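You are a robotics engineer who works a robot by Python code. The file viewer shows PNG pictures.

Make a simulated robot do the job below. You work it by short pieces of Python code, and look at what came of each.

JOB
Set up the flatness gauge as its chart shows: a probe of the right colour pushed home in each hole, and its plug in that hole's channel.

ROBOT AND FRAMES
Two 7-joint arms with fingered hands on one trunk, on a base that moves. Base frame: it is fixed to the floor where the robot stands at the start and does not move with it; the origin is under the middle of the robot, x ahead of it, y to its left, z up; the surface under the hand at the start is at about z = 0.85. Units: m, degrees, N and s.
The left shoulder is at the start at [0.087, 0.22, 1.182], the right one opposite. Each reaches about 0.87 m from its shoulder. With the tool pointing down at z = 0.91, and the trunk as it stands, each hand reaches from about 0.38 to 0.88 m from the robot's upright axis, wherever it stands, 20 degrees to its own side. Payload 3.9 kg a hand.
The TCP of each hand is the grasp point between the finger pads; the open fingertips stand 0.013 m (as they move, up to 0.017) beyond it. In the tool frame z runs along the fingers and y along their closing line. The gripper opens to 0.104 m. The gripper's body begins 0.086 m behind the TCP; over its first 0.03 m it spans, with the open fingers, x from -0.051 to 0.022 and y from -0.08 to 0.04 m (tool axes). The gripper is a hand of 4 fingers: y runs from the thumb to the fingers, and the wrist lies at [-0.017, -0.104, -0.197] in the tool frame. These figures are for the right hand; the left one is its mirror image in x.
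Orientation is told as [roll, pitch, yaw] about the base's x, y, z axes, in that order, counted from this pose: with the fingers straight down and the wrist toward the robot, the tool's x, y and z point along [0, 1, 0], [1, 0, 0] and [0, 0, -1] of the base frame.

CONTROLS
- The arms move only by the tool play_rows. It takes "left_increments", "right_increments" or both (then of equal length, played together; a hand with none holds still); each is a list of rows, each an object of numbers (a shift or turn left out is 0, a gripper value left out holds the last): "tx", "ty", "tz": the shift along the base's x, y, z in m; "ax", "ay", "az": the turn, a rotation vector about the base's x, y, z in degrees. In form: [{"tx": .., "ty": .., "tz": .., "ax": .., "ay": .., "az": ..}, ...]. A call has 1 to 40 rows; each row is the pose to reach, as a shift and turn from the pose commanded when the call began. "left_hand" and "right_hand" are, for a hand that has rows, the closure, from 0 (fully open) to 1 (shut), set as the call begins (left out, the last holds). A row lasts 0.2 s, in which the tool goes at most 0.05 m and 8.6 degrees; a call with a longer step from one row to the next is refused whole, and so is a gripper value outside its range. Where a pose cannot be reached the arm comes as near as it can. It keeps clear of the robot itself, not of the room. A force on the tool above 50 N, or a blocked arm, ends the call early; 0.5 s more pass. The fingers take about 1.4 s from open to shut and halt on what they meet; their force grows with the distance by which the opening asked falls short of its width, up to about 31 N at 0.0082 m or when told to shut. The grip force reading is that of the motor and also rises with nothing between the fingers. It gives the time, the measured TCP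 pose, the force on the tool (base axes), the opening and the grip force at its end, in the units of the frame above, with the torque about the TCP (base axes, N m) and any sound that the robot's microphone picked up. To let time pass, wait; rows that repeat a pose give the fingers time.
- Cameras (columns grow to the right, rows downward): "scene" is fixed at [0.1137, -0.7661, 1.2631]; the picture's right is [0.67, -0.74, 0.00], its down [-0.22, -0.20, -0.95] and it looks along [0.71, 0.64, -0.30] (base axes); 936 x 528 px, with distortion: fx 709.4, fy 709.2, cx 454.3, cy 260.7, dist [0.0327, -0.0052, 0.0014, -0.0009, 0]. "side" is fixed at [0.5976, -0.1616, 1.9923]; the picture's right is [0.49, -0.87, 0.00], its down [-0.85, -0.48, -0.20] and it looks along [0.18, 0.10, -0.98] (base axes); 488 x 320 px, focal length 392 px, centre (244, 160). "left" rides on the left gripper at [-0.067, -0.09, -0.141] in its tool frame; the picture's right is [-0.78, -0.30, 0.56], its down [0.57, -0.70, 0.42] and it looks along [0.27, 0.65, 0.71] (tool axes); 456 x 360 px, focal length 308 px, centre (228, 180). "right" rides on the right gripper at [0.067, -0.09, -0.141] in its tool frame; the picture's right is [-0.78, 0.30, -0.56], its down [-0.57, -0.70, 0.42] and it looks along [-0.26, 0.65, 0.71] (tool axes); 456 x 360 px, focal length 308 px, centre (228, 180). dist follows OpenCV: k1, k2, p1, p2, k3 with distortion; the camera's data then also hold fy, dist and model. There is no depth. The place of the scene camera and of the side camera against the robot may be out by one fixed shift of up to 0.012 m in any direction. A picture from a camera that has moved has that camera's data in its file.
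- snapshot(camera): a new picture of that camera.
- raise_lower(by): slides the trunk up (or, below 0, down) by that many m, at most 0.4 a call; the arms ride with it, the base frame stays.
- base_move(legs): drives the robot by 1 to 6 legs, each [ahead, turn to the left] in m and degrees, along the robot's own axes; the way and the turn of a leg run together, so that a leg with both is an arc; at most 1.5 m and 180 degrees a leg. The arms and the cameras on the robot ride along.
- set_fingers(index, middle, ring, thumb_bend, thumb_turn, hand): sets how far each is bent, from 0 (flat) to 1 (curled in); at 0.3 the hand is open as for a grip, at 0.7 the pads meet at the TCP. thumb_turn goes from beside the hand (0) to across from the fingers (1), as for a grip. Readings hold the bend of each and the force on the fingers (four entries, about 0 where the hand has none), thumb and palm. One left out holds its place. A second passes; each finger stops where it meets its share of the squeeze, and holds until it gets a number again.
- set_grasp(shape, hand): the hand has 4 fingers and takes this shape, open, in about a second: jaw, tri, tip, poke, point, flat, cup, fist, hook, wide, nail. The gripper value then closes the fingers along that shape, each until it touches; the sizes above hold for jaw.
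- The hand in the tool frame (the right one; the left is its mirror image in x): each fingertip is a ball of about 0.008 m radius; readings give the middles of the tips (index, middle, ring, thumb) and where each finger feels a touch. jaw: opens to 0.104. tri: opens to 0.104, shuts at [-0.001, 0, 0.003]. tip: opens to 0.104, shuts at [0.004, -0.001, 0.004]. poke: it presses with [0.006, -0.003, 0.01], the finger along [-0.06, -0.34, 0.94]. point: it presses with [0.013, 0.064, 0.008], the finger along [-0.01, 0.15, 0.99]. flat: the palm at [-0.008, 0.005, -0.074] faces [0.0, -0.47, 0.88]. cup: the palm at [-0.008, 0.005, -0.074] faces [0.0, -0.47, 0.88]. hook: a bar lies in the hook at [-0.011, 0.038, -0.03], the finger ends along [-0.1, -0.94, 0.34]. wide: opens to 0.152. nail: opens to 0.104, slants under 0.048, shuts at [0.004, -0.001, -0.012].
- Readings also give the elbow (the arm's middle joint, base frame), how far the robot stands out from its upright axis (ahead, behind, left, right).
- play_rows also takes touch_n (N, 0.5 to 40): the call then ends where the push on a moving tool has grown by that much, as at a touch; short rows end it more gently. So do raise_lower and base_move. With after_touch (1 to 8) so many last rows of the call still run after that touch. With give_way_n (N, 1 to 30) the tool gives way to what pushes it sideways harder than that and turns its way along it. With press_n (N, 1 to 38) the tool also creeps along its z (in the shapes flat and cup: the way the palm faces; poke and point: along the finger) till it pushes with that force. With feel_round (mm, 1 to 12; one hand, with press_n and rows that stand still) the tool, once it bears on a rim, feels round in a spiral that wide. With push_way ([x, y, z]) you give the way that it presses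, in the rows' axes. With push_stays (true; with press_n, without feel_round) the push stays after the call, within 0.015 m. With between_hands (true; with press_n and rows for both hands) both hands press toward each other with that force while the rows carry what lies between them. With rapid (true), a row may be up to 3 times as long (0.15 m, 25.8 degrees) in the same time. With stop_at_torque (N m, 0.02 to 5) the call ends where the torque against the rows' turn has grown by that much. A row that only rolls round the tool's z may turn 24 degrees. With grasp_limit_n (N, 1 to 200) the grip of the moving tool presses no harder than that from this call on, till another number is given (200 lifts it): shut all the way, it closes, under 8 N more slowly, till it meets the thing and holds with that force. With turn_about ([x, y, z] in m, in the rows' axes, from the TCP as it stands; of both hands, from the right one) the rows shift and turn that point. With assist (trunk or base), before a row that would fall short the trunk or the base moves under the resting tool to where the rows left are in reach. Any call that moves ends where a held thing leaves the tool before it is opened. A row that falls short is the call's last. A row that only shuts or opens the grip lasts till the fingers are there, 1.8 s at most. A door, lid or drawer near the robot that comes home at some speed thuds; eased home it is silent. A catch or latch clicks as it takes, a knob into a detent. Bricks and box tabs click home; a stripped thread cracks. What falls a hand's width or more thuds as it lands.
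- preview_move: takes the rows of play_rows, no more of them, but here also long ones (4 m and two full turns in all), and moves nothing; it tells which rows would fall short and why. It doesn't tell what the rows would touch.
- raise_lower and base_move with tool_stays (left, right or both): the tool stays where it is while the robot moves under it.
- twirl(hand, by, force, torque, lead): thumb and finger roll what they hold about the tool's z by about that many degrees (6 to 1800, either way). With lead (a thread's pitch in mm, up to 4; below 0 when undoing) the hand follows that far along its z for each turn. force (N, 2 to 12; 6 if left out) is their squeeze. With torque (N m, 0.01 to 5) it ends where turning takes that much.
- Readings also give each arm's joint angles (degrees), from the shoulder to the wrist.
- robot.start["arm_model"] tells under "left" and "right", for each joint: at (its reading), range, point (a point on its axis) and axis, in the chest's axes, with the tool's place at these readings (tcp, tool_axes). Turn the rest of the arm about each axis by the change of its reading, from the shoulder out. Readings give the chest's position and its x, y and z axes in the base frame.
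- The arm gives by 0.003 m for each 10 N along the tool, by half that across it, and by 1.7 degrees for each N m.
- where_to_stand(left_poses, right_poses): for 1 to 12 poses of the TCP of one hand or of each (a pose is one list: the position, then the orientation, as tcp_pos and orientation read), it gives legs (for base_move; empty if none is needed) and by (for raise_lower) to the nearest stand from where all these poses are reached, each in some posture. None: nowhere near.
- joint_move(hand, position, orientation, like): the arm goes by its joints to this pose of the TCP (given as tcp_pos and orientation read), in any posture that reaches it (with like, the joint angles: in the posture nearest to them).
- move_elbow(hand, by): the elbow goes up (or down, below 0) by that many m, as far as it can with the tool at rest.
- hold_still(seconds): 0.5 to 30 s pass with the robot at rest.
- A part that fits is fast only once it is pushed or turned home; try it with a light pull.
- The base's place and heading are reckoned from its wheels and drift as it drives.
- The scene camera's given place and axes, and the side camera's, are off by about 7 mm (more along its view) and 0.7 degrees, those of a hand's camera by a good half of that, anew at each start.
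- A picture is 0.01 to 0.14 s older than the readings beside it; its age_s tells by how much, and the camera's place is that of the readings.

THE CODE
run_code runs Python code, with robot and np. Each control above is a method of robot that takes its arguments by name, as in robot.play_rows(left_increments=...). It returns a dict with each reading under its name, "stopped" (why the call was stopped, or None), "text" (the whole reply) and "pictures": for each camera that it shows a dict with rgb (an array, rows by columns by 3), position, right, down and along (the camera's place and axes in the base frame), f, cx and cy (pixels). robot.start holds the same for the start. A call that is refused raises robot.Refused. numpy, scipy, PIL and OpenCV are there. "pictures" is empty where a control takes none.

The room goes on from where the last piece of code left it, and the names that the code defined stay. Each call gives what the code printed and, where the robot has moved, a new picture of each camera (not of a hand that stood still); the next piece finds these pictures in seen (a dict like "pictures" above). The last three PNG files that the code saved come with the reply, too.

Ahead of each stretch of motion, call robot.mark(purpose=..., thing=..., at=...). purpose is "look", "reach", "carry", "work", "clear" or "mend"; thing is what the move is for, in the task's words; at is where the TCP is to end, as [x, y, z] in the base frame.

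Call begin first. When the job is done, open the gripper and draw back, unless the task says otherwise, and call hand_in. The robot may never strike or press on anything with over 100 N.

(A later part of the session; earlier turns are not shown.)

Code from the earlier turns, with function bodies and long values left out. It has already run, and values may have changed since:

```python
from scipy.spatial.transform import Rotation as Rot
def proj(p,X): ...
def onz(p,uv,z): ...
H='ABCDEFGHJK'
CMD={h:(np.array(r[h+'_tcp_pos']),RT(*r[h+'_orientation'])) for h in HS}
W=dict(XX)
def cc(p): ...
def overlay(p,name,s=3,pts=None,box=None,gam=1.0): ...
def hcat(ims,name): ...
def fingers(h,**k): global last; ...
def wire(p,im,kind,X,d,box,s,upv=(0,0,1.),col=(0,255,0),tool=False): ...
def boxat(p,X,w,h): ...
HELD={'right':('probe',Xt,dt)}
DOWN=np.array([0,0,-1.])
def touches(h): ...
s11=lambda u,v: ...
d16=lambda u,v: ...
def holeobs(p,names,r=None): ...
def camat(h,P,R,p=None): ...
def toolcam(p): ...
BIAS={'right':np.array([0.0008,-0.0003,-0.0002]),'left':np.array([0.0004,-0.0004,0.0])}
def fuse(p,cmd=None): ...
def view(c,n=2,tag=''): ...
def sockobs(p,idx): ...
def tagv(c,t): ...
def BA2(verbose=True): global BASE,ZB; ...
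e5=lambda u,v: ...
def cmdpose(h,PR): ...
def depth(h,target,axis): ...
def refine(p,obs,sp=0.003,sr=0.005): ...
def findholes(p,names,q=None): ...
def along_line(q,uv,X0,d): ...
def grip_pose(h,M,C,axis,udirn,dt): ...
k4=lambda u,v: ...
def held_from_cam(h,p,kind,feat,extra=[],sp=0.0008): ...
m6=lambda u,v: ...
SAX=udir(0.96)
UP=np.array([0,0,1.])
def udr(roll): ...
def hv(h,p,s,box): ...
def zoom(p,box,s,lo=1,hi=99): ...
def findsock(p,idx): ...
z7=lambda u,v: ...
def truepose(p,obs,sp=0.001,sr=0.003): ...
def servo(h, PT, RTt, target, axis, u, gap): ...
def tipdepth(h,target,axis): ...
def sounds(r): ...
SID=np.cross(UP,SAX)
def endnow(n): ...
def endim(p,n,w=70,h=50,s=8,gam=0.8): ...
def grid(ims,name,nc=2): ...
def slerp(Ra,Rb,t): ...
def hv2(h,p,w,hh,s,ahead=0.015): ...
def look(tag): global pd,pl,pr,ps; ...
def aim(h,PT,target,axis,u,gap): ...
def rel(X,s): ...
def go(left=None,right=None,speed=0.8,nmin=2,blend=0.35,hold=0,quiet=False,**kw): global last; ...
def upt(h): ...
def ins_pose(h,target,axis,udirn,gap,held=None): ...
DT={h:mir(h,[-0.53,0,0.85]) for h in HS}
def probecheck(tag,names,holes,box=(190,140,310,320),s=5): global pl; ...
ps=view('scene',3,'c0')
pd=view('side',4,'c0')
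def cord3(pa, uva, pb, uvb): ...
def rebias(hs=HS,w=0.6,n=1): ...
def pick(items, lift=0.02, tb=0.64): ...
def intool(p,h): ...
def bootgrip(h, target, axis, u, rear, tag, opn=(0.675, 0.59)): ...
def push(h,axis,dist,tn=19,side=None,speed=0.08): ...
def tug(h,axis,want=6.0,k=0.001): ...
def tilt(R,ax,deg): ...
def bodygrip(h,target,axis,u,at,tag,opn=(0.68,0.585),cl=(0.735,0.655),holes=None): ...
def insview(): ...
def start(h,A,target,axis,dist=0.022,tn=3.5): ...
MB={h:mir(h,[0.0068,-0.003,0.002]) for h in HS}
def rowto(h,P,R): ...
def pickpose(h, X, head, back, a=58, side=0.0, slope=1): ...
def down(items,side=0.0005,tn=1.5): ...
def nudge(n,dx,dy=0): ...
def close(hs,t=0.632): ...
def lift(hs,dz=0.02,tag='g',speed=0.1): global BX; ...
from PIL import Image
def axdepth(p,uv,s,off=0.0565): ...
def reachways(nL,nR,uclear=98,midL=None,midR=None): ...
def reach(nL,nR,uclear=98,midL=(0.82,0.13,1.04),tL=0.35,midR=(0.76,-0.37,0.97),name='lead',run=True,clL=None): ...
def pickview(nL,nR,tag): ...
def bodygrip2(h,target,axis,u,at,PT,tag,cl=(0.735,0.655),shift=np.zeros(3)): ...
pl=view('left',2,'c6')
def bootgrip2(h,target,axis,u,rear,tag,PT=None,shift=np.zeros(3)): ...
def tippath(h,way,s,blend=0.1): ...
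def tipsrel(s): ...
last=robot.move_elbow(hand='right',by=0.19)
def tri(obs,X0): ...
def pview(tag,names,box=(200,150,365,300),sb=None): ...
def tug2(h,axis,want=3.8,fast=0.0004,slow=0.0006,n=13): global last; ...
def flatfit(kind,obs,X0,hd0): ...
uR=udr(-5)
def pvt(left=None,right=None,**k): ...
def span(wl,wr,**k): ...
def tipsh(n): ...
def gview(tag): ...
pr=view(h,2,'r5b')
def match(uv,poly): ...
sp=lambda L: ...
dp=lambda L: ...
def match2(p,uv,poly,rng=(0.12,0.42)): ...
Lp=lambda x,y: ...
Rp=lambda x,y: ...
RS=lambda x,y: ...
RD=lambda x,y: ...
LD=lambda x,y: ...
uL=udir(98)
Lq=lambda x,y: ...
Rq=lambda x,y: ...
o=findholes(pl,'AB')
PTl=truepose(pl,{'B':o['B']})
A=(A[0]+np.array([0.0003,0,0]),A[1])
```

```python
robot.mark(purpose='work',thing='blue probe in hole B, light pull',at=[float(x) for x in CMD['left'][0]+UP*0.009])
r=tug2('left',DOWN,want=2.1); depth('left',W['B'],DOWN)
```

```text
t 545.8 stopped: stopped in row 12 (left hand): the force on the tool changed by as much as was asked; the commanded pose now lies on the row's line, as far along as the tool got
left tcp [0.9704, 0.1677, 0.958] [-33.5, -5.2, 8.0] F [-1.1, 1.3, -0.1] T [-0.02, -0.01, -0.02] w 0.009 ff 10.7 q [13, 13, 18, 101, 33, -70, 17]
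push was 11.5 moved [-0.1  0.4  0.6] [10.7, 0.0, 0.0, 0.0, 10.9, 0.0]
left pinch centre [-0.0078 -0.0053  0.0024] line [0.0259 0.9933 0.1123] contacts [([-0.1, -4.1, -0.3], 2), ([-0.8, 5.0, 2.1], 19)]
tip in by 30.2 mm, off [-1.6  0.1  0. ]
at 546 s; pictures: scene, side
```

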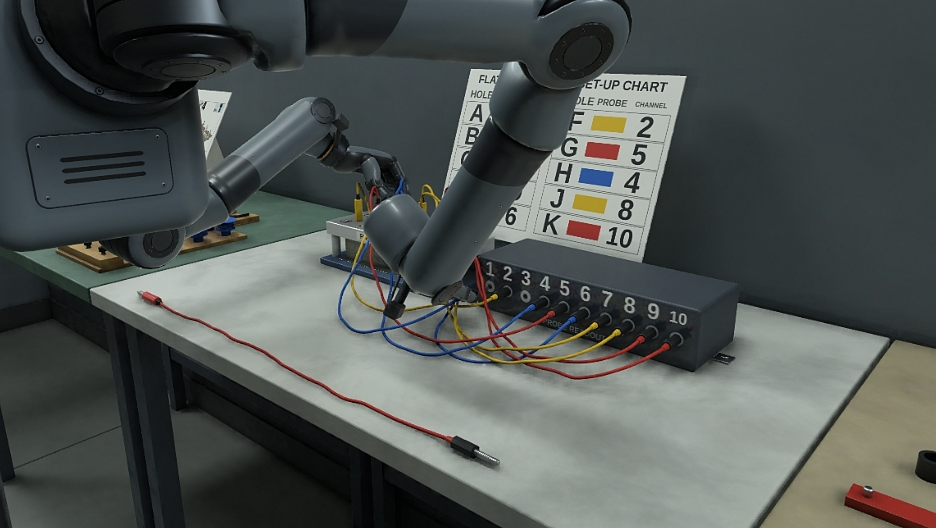

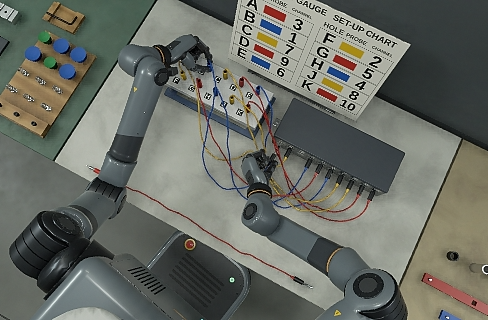

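```python
robot.mark(purpose='clear',thing='blue probe in hole B',at=[float(x) for x in CMD['left'][0]])
r=fingers('left',index=0.68,thumb_bend=0.585,thumb_turn=0.95)
pview('B3','BC'); 
ps5=view('scene',5,'B3b'); pd5=view('side',5,'B3b')
hcat([overlay(ps5,None,20,pts={'s1':W['s1']},box=(465,270,505,305),gam=0.5),overlay(pd5,None,24,pts={'s1':W['s1']},box=(262,138,292,167),gam=0.9)],'b.png')
A=aim('right',tagv('right','B3')['pose'],W['s1'],SAX,uR,0.003)
P,R=tagv('right','B3')['pose']; k,Xt,dt=HELD['right']; tip=P+R@(Xt+dt*0.0425); print(rel(tip,'s1'),(proj(cc(ps5),tip)[0]-(465,270))*20,(proj(cc(pd5),tip)[0]-(262,138))*24+(800,0))
```

```text
left w 0.0205 ff 0.0 bend [0.68, 1.0, 1.0, 0.6, 0.96] F [0.9, 0.1, -0.5] stopped None
left index [0.9843 0.1597 0.958 ] thumb [0.9478 0.156  0.9555] tool [-0.008   0.0116  0.0046] [-0.0073 -0.0251  0.0031] forces [0.0, 0.1, 0.1, 0.1, 0.1, 0.1] {}
right tip gap 8.5 off [ 0.  -0.1 -1.6] axis err 1.4 move [ 5.3 -0.   0.5] true-cmd [14.5  3.  -0.5]
[-8.5 -0.1 -1.6] [430.0522 375.6193] [1201.5065  200.1104]
at 547 s; pictures: scene, left, side, a.png, b.png
```

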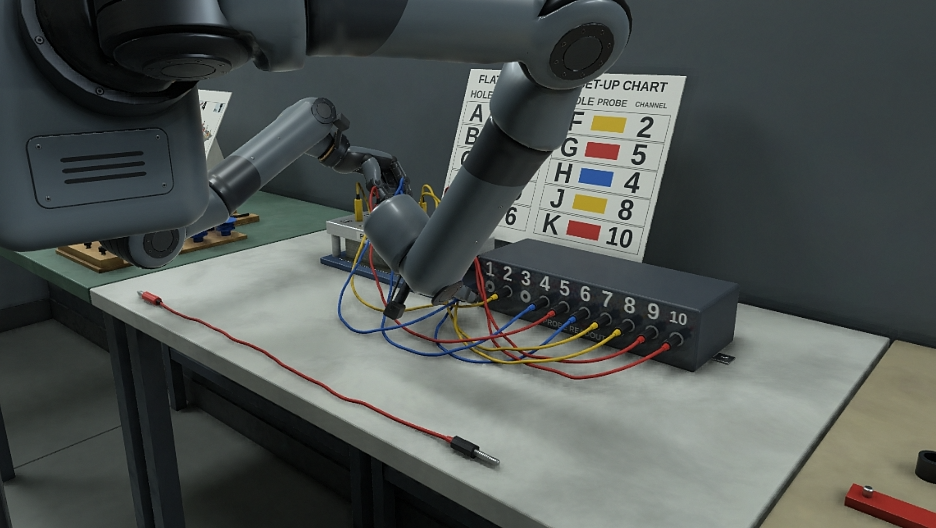

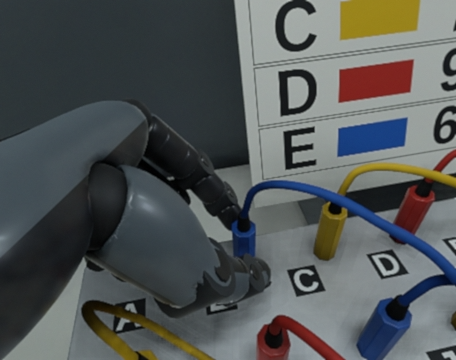

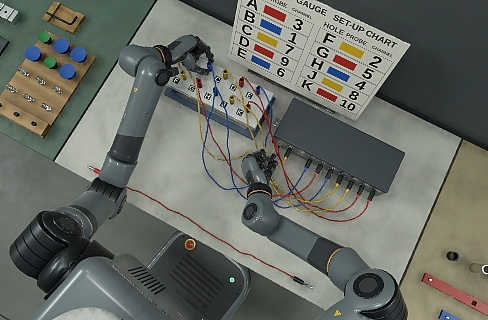

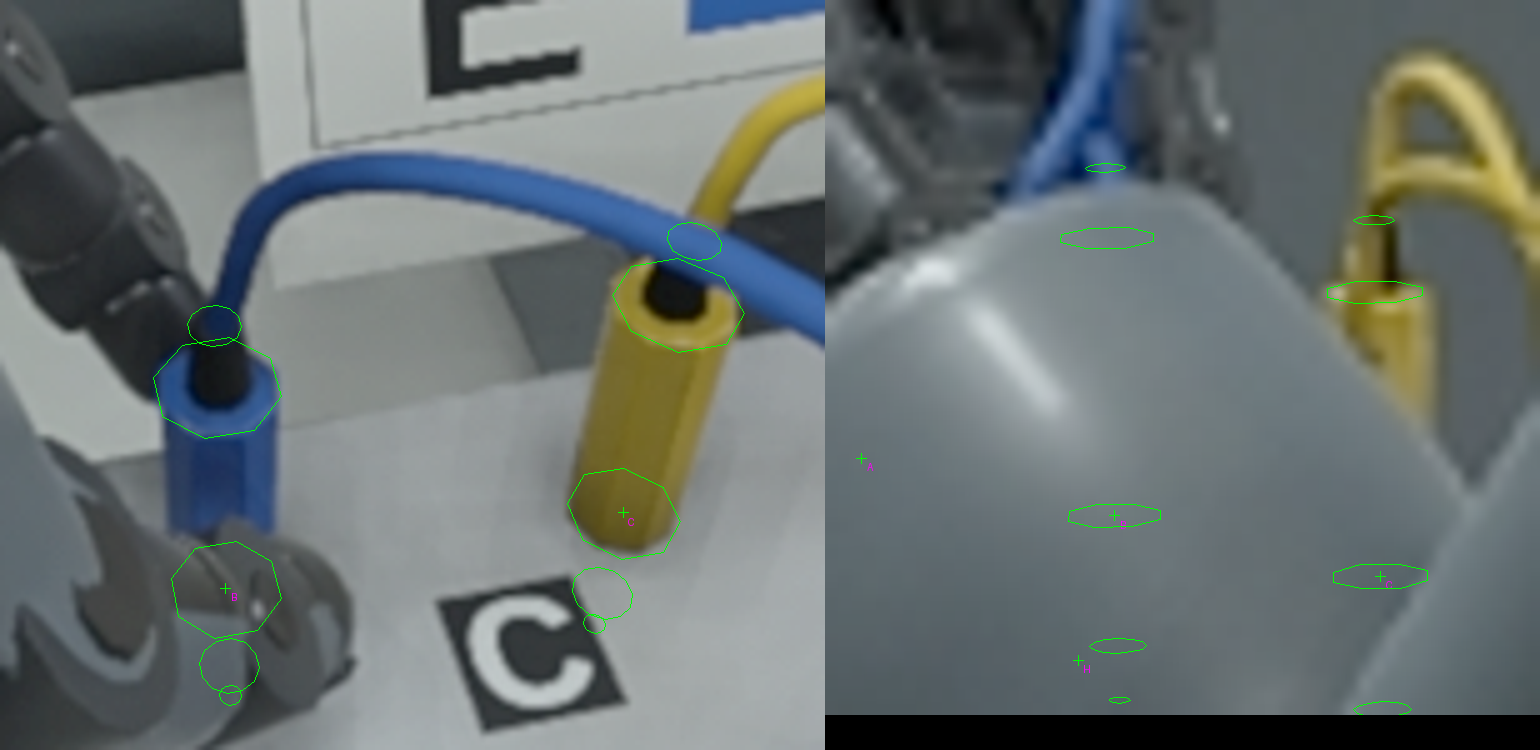

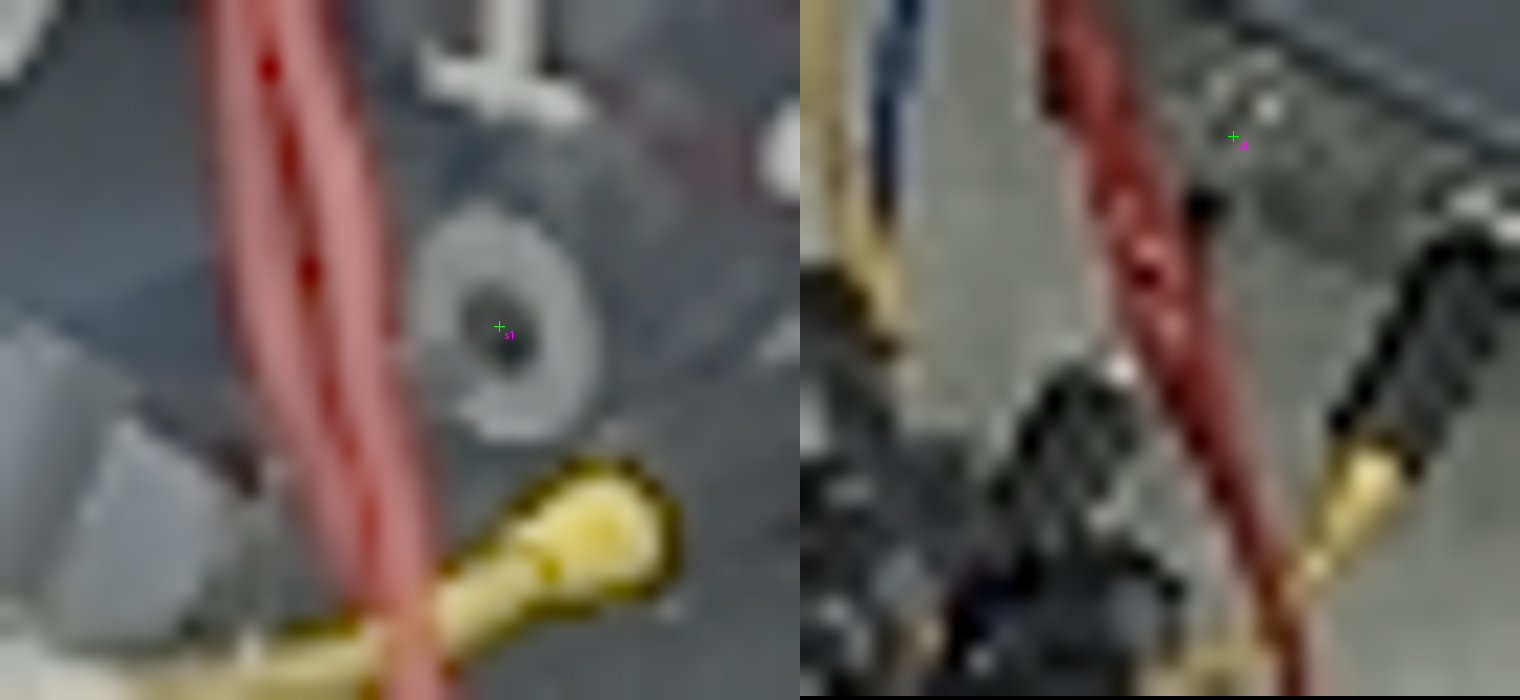

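```python
A=(A[0]+SID*0.0003,A[1])
robot.mark(purpose='work',thing='blue plug into channel 1',at=[float(x) for x in A[0]+SAX*0.03])
r=start('right',A,W['s1'],SAX,dist=0.025,tn=7); tipsrel('s1')
look('B4'); insview()
```

```text
t 549.3 stopped: stopped in row 8 (right hand): the force on the tool changed by as much as was asked; the commanded pose now lies on the row's line, as far along as the tool got
right tcp [0.8525, -0.115, 0.8992] [-57.2, 5.4, 77.1] F [-3.3, -0.1, -0.5] T [0.01, 0.0, -0.05] w 0.0096 ff 8.2 q [85, 35, -125, 101, -23, -44, 62]
tip in by 18.1 mm, off [-0.   0.4  0.3]
[8.0, 0.1, 0.0, 0.0, 8.5, 0.1]
right pinch centre [ 0.0069 -0.0099  0.0022] line [-0.0041  0.9734 -0.229 ] contacts [([1.5, -4.5, 1.0], 18), ([1.2, 6.1, -1.0], 12)]
0 [-32.1  11.4   3.6]
3 [-33.3 -13.1   2.7]
at 549 s; pictures: scene, right, side, a.png, b.png
```

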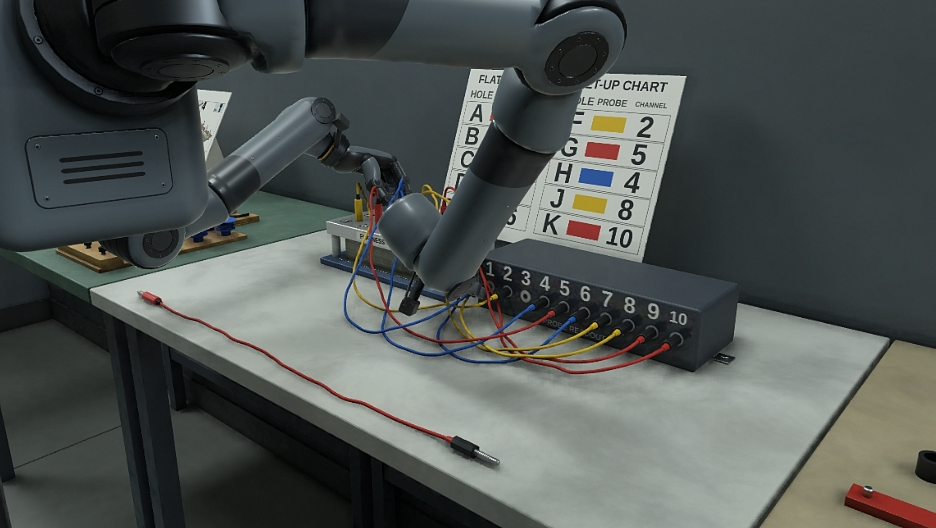

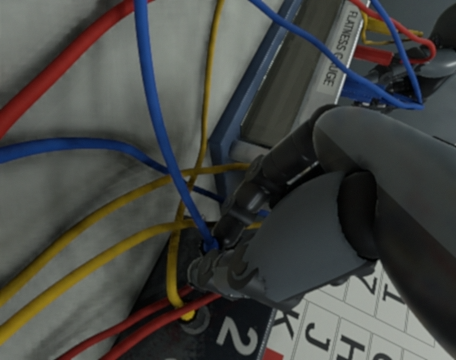

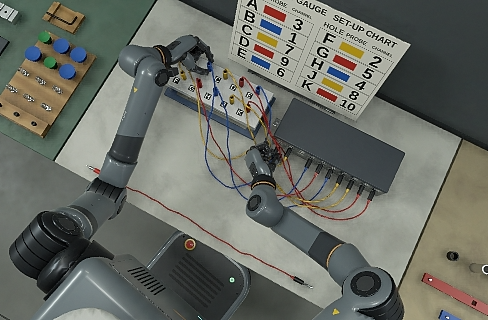

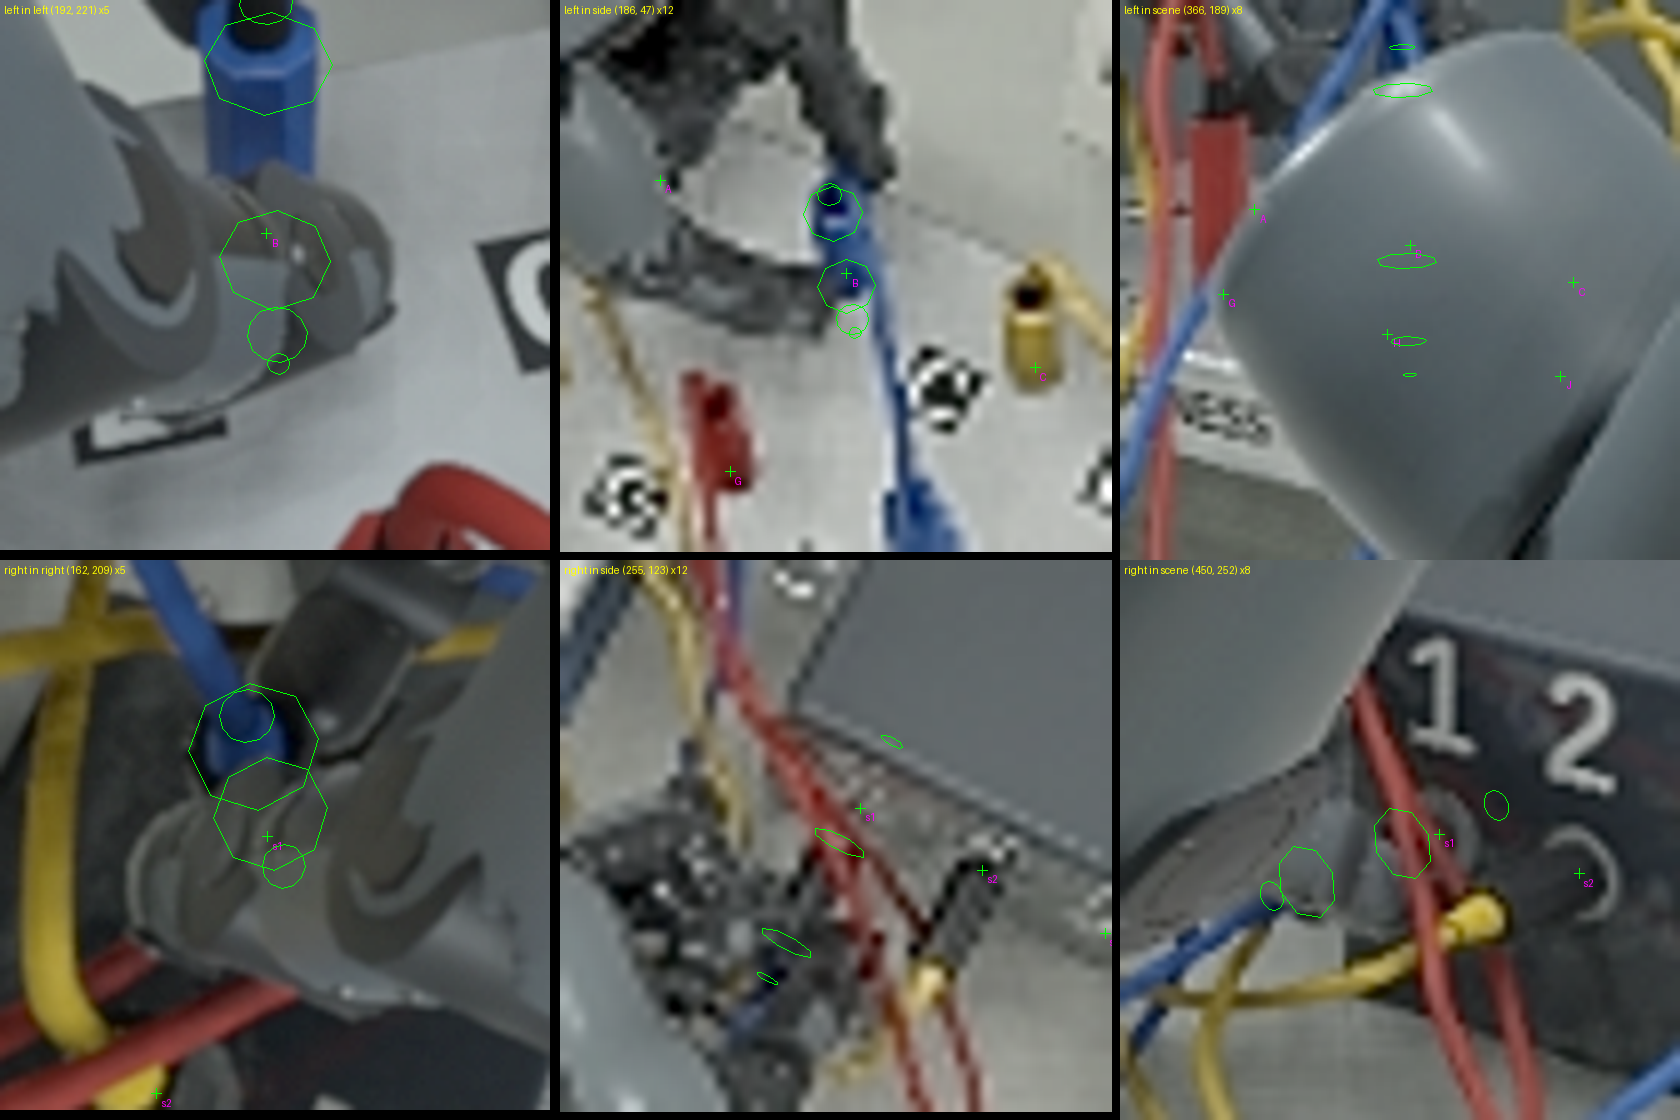

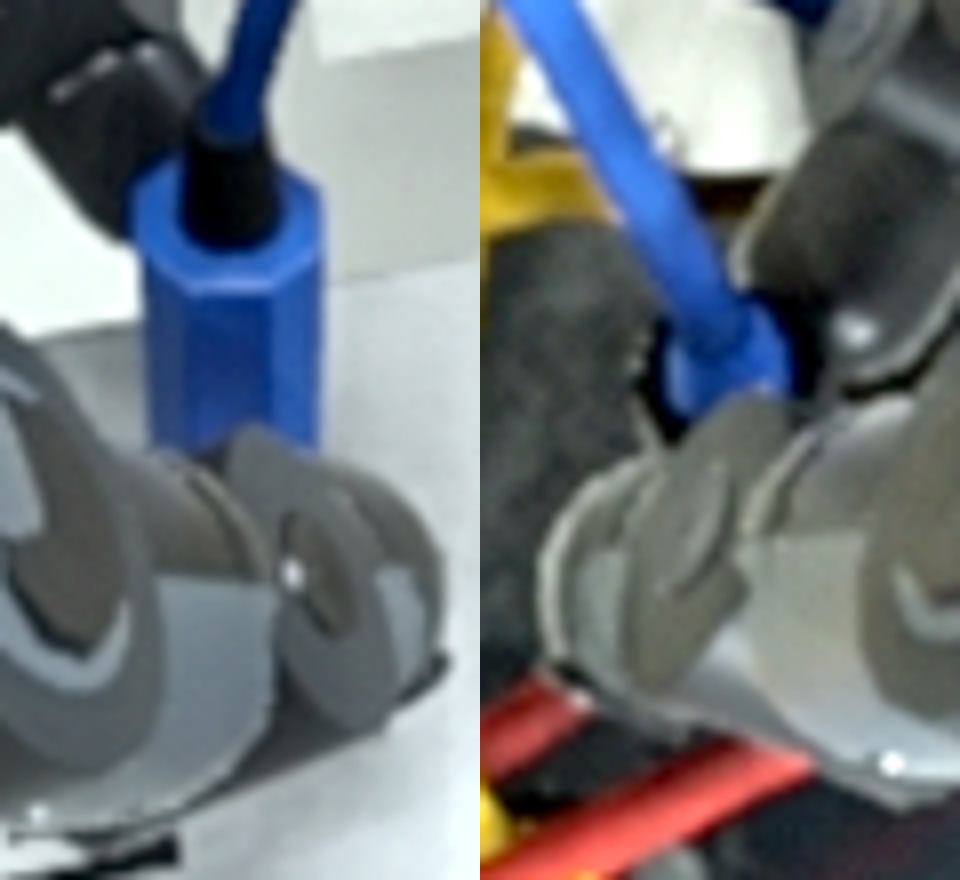

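```python
r=fingers('right',index=0.70,thumb_bend=0.62,thumb_turn=0.95); tipsrel('s1'); print(r['right_finger forces'])
rebias(('right',))
look('B5'); 
box=boxat(pr,W['s1']-SAX*0.035,80,80); im=overlay(pr,None,8,pts={k:v for k,v in W.items() if k[0]=='s'},box=box,gam=0.6)
wire(pr,im,'plug',W['s1']-SAX*(0.0425-0.017),SAX,box,8,upv=(0,0,1))
b3=boxat(pd,W['s1']-SAX*0.025,40,40); im3=overlay(pd,None,16,pts={k:v for k,v in W.items() if k[0]=='s'},box=b3,gam=0.7); wire(pd,im3,'plug',W['s1']-SAX*(0.0425-0.017),SAX,b3,16,upv=(0,0,1))
hcat([im,im3],'a.png'); print(box,b3)
h='right'; Pb,Rb=grip_pose(h,MB[h],W['s1']-SAX*(0.0565-0.0165+0.008),SAX,uR,DT[h])
print('move',np.round(1000*(Pb-CMD[h][0]),1),np.round(np.degrees(Rot.from_matrix(Rb@CMD[h][1].T).as_rotvec()),1))
tippath('right',[(Pb,Rb)],'s1')
```

```text
right w 0.0234 ff 0.5 bend [0.7, 1.0, 1.0, 0.61, 0.94] F [0.4, 0.9, 0.1] stopped None
right index [ 0.8531 -0.1063  0.8903] thumb [ 0.8463 -0.1438  0.8911] tool [0.0071 0.008  0.0025] [ 0.0085 -0.03    0.0054] forces [0.0, 0.0, 0.0, 0.0, 0.4, 0.0] {'right_touch': [None, None, None, [0.0045, -0.0337, 0.0129]]}
0 [-27.6  17.6   0.2]
3 [-35.1 -19.8   1.1]
[0.0, 0.0, 0.0, 0.0, 0.4, 0.0]
right err-bias [ 0.7  1.5 -0.2]
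(171, 209, 251, 289) (256, 131, 296, 171)
move [-18.   -6.2  -1.8] [ 0.3  1.4 13.6]
[[-27.6, 16.9, 0.3], [-34.9, -20.5, 1.0]]
[[-30.2, 16.2, 0.0], [-36.3, -21.4, 0.8]]
[[-32.7, 15.5, -0.2], [-37.7, -22.3, 0.6]]
[[-35.2, 14.7, -0.4], [-39.1, -23.2, 0.3]]
[[-37.7, 14.0, -0.6], [-40.5, -24.0, 0.1]]
[[-40.2, 13.2, -0.8], [-41.9, -24.9, -0.1]]
[[-42.7, 12.5, -1.0], [-43.3, -25.7, -0.4]]
[[-45.2, 11.7, -1.3], [-44.6, -26.4, -0.6]]
[[-47.7, 10.9, -1.5], [-46.0, -27.2, -0.9]]
[[-47.7, 10.9, -1.5], [-46.0, -27.2, -0.9]]
at 551 s; pictures: scene, right, side, a.png
```

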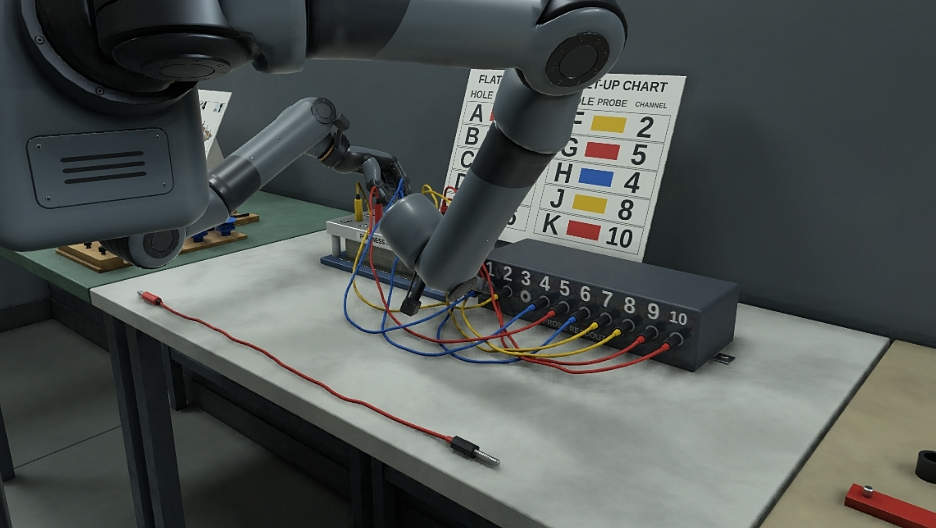

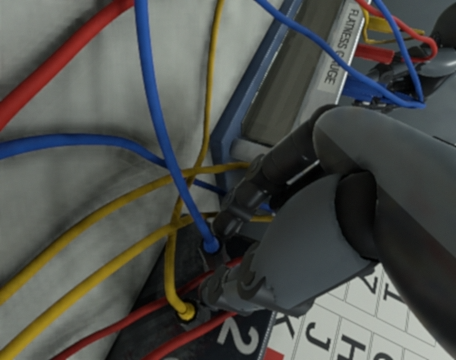

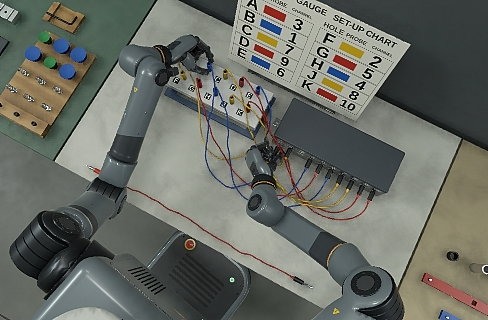

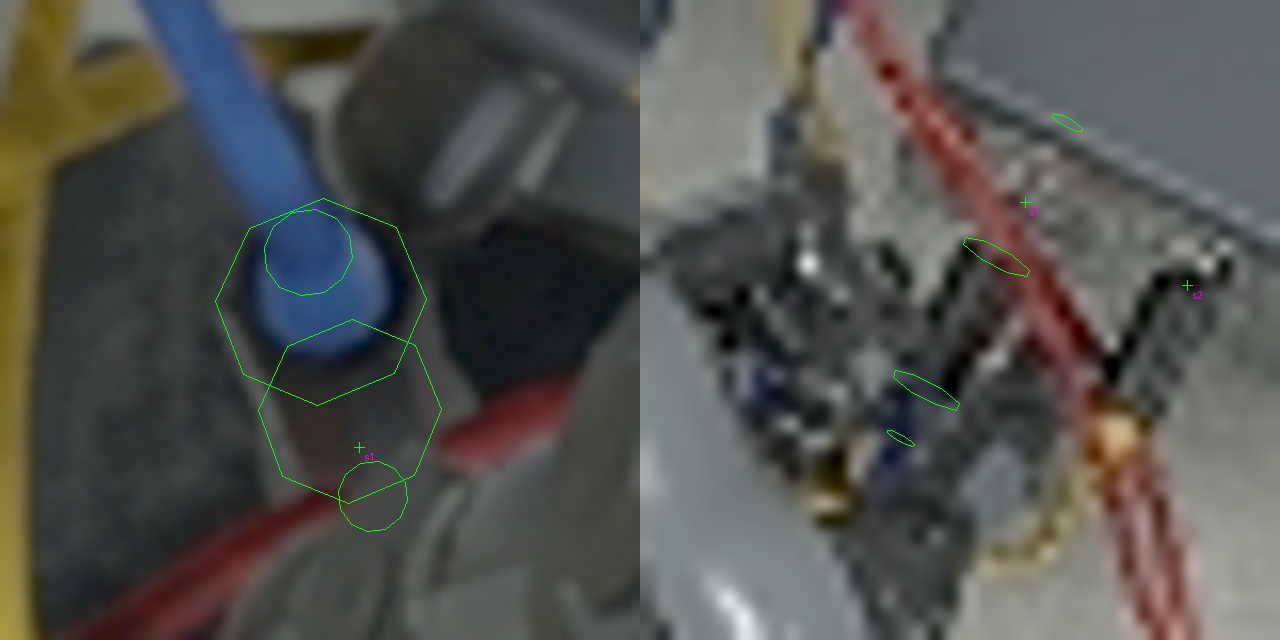

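```python
D3=lambda L:[(b3[0]+(x-640)/16,b3[1]+y/16) for x,y in L]
pA=D3([(860,30),(940,130),(1010,215),(1060,300),(1090,360),(1130,440),(1165,520),(1190,620)])
pB=D3([(860,30),(930,140),(1000,240),(1050,335),(1085,410),(1115,490),(1140,620)])
for uv in [(70,630),(200,560),(320,500),(445,450),(570,385)]:
    u=(box[0]+uv[0]/8,box[1]+uv[1]/8)
    print(uv,[(rel(X,'s1').tolist(),round(e,1)) for X,e in (match2(pr,u,pA,(0.1,0.25)),match2(pr,u,pB,(0.1,0.25)))])
ps5=view('scene',5,'B5b'); im=overlay(ps5,None,14,pts={'s1':W['s1'],'s2':W['s2']},box=(460,250,520,325),gam=0.6)
bx=(130,215,270,360); im2=overlay(pr,None,6,pts={'s1':W['s1'],'s2':W['s2']},box=bx,gam=0.6)
hcat([im,im2],'a.png')
```

```text
(70, 630) [([-17.4, -23.0, -11.2], np.float64(0.0)), ([-24.5, -23.7, -9.5], np.float64(0.0))]
(200, 560) [([-12.5, -14.5, -5.6], np.float64(0.0)), ([-19.0, -15.4, -4.3], np.float64(0.0))]
(320, 500) [([-8.5, -6.5, 0.1], np.float64(0.1)), ([-14.8, -7.6, 1.2], np.float64(0.0))]
(445, 450) [([-5.0, 1.3, 7.0], np.float64(0.0)), ([-10.7, 0.1, 7.8], np.float64(0.0))]
(570, 385) [([-3.0, 10.3, 14.0], np.float64(0.1)), ([-7.2, 9.2, 14.4], np.float64(0.0))]
at 551 s; pictures: a.png
```

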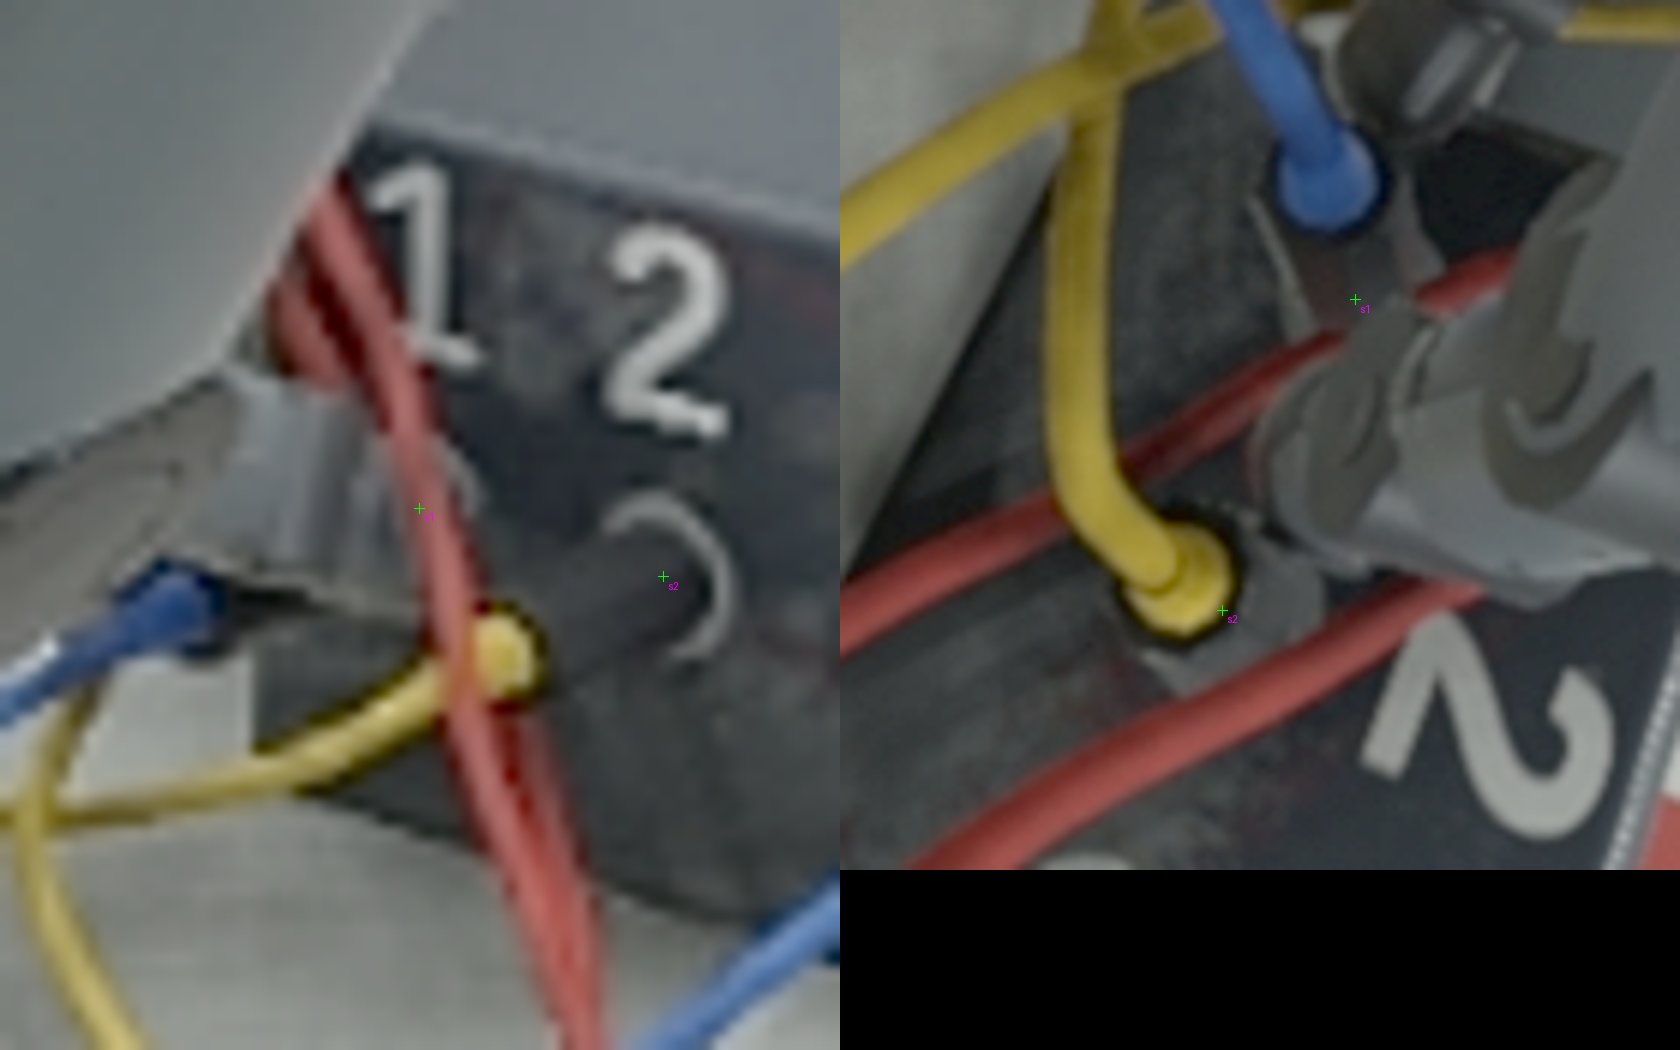

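```python
def at_index(v,R,s='s1',h='right'):
    X=W[s]+(SAX*v[0]+SID*v[1]+UP*v[2])/1000
    return (X-R@np.array(last[h+'_fingertips'][0])-BIAS[h],R)
R0=CMD['right'][1]; R1=slerp(R0,Rb,0.5)
w1=[at_index((-20,19,3),slerp(R0,R1,0.6)),at_index((-12,20,5),R1)]
tippath('right',w1,'s1'); print(pvt(right=w1,speed=0.1))
# box corner and gauge corner relative to s1
print(rel(onz(cc(pd),(b3[0]+(935-640)/16,b3[1]+70/16),0.93),'s1'))
print([k for k in W if k not in H and k[0]!='s'])
p=tagv('side','h8'); print('gauge corner',rel(onz(cc(p),(160+660/7,35+655/7),0.93),'s1'))
ims=[]
for t in ('h8','B2','B5'):
    p=tagv('side',t); ims.append(overlay(p,None,7,pts={k:W[k] for k in ['s1','s2','s3','K']},box=(230,85,310,200),gam=0.8))
hcat(ims,'a.png')
```

```text
[[-27.6, 16.9, 0.3], [-34.9, -20.5, 1.0]]
[[-26.1, 17.4, 0.8], [-32.9, -20.2, 1.6]]
[[-24.6, 17.8, 1.4], [-30.8, -19.9, 2.1]]
[[-23.1, 18.2, 1.9], [-28.7, -19.5, 2.6]]
[[-21.4, 18.6, 2.5], [-26.5, -19.2, 3.2]]
[[-19.6, 18.9, 3.0], [-24.2, -18.9, 3.7]]
[[-17.6, 19.3, 3.6], [-21.7, -18.6, 4.3]]
[[-15.4, 19.6, 4.1], [-19.0, -18.4, 4.9]]
[[-13.1, 19.9, 4.7], [-16.2, -18.1, 5.4]]
[[-12.0, 20.0, 5.0], [-14.8, -18.0, 5.7]]
(10, 'every row is in reach')
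[ 3.3 23.6 40. ]
['gFR', 'gBR', 'gBL', 'gFL', 'bFL', 'bBL', 'bFR', 'bBR', 'bFLb', '1L', '2L', '3L', '4L', '5L', '6L', '7L', '8L', '9L', '10L', '1R', '2R', '3R', '4R', '5R', '6R', '7R', '8R', '9R', '10R']
gauge corner [-5.7 82.9 40. ]
at 551 s; pictures: scene, side, a.png
```

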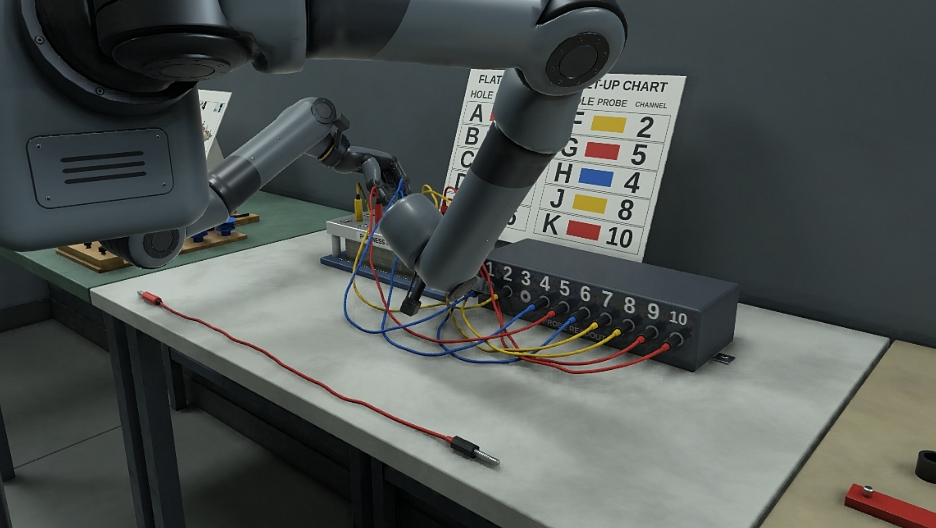

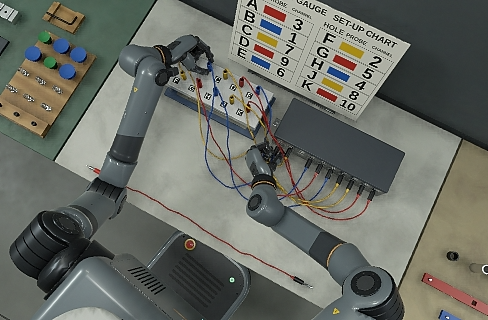

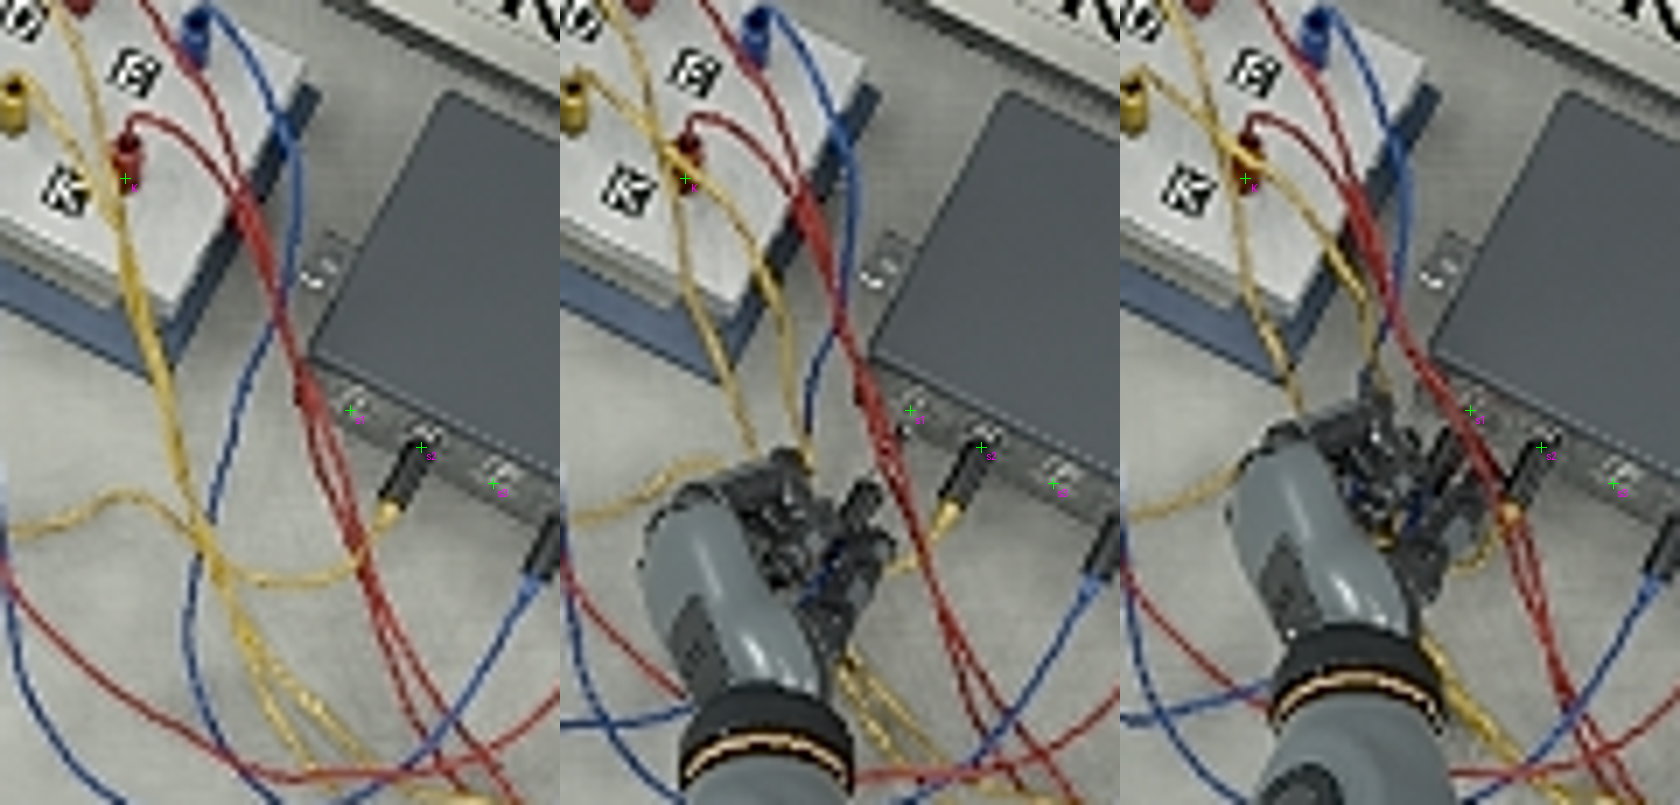

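```python
robot.mark(purpose='mend',thing='red cord lying in the gap of the plug in channel 1',at=[float(x) for x in w1[-1][0]])
r=go(right=w1,speed=0.1,touch_n=2.0,blend=0.1); tipsrel('s1'); print(r['right_finger forces']); touches('right')
def cview(tag):
    look(tag)
    bx=(140,190,300,350); im2=overlay(pr,None,5,pts={'s1':W['s1'],'s2':W['s2']},box=bx,gam=0.55); wire(pr,im2,'plug',W['s1']-SAX*(0.0425-0.017),SAX,bx,5,upv=(0,0,1))
    im3=overlay(pd,None,10,pts={k:W[k] for k in ['s1','s2']},box=(256,125,296,165),gam=0.7)
    im=overlay(ps,None,7,pts={'s1':W['s1'],'s2':W['s2']},box=(462,255,519,312),gam=0.6)
    hcat([im2,grid2([im3,im])],'a.png')
def grid2(ims):
    o=Image.new('RGB',(max(i.width for i in ims),sum(i.height for i in ims))); y=0
    for i in ims: o.paste(i,(0,y)); y+=i.height
    return o
cview('B6')
```

```text
t 553.2 stopped: None
right tcp [0.8692, -0.1126, 0.9015] [-56.2, 5.4, 84.0] F [-0.3, -0.4, -0.4] T [-0.01, 0.01, 0.02] w 0.0217 ff 0.0 q [84, 38, -122, 96, -32, -32, 65]
0 [-12.6  18.5   3.5]
3 [-14.5 -18.4   7.2]
[0.0, 0.1, 0.0, 0.1, 0.0, 0.0]
right touch world []
at 553 s; pictures: scene, right, side, a.png
```

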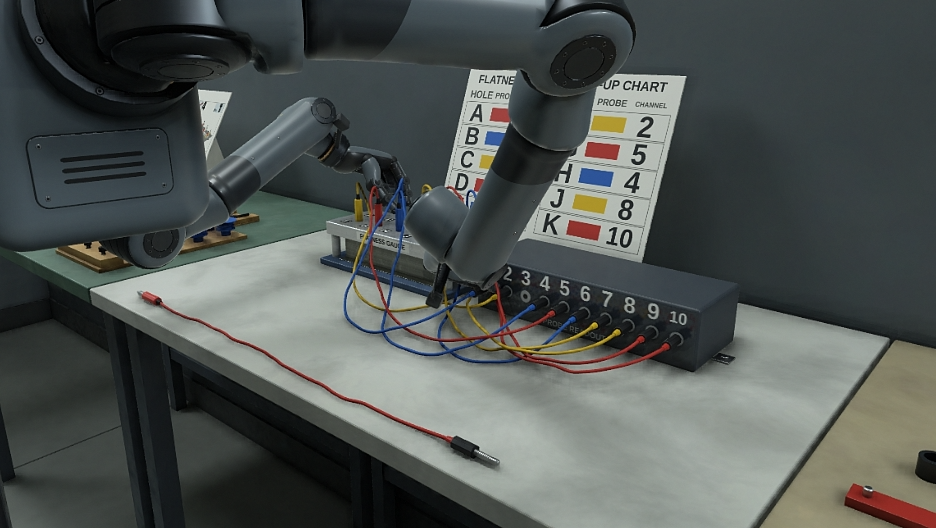

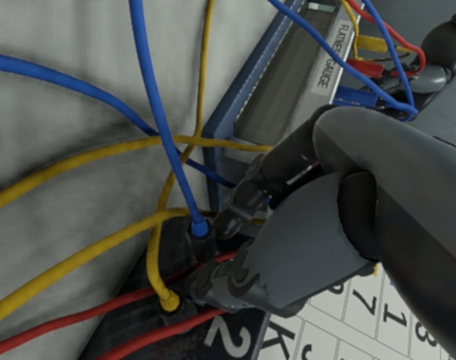

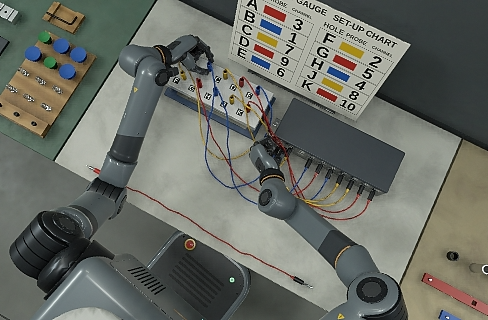

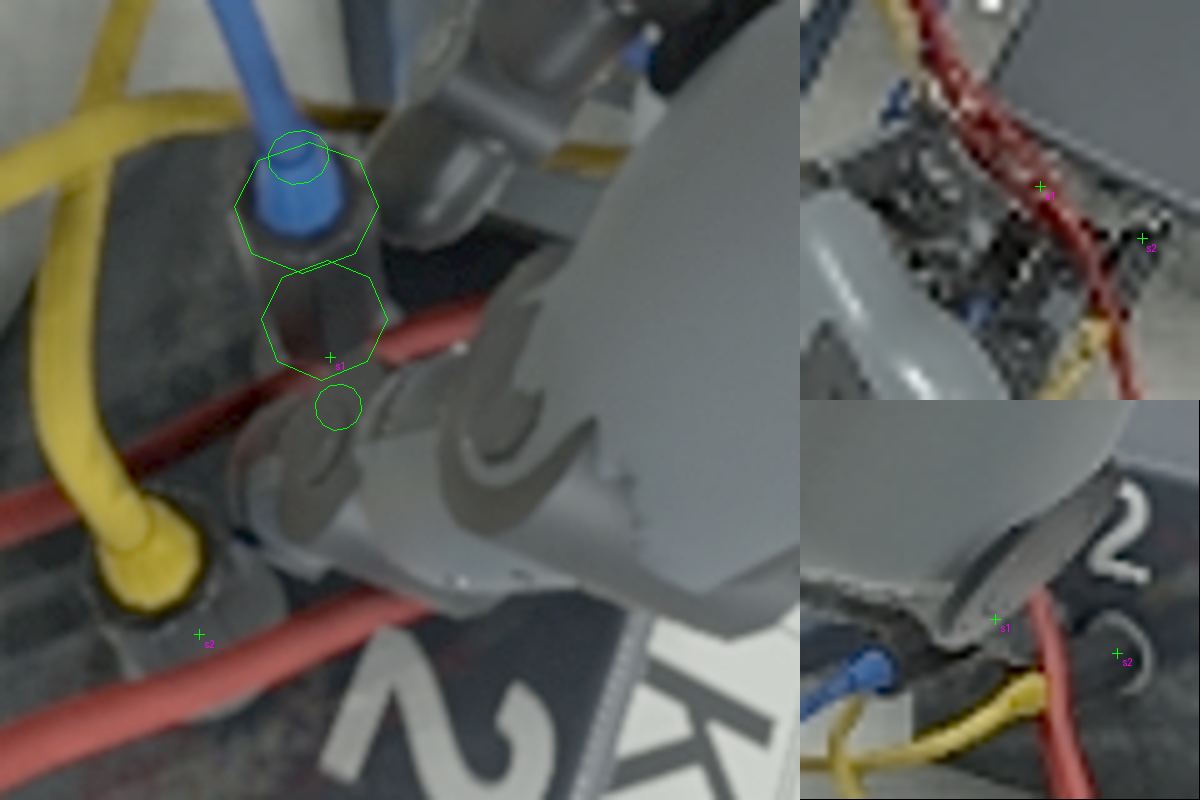

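```python
p6=view('right',8,'B6b'); bx=(178,225,242,285)
a=np.array(Image.fromarray(p6['rgb']).crop(bx).resize((64*14,60*14),Image.BICUBIC)).astype(float)
g=(np.clip(a/110,0,1)**0.8*255).astype(np.uint8); im=Image.fromarray(g); im2=im.copy()
wire(p6,im2,'plug',W['s1']-SAX*(0.0425-0.017),SAX,bx,14,upv=(0,0,1)); hcat([im.resize((840,788)),im2.resize((840,788))],'a.png')
```

```text
at 553 s; pictures: a.png
```

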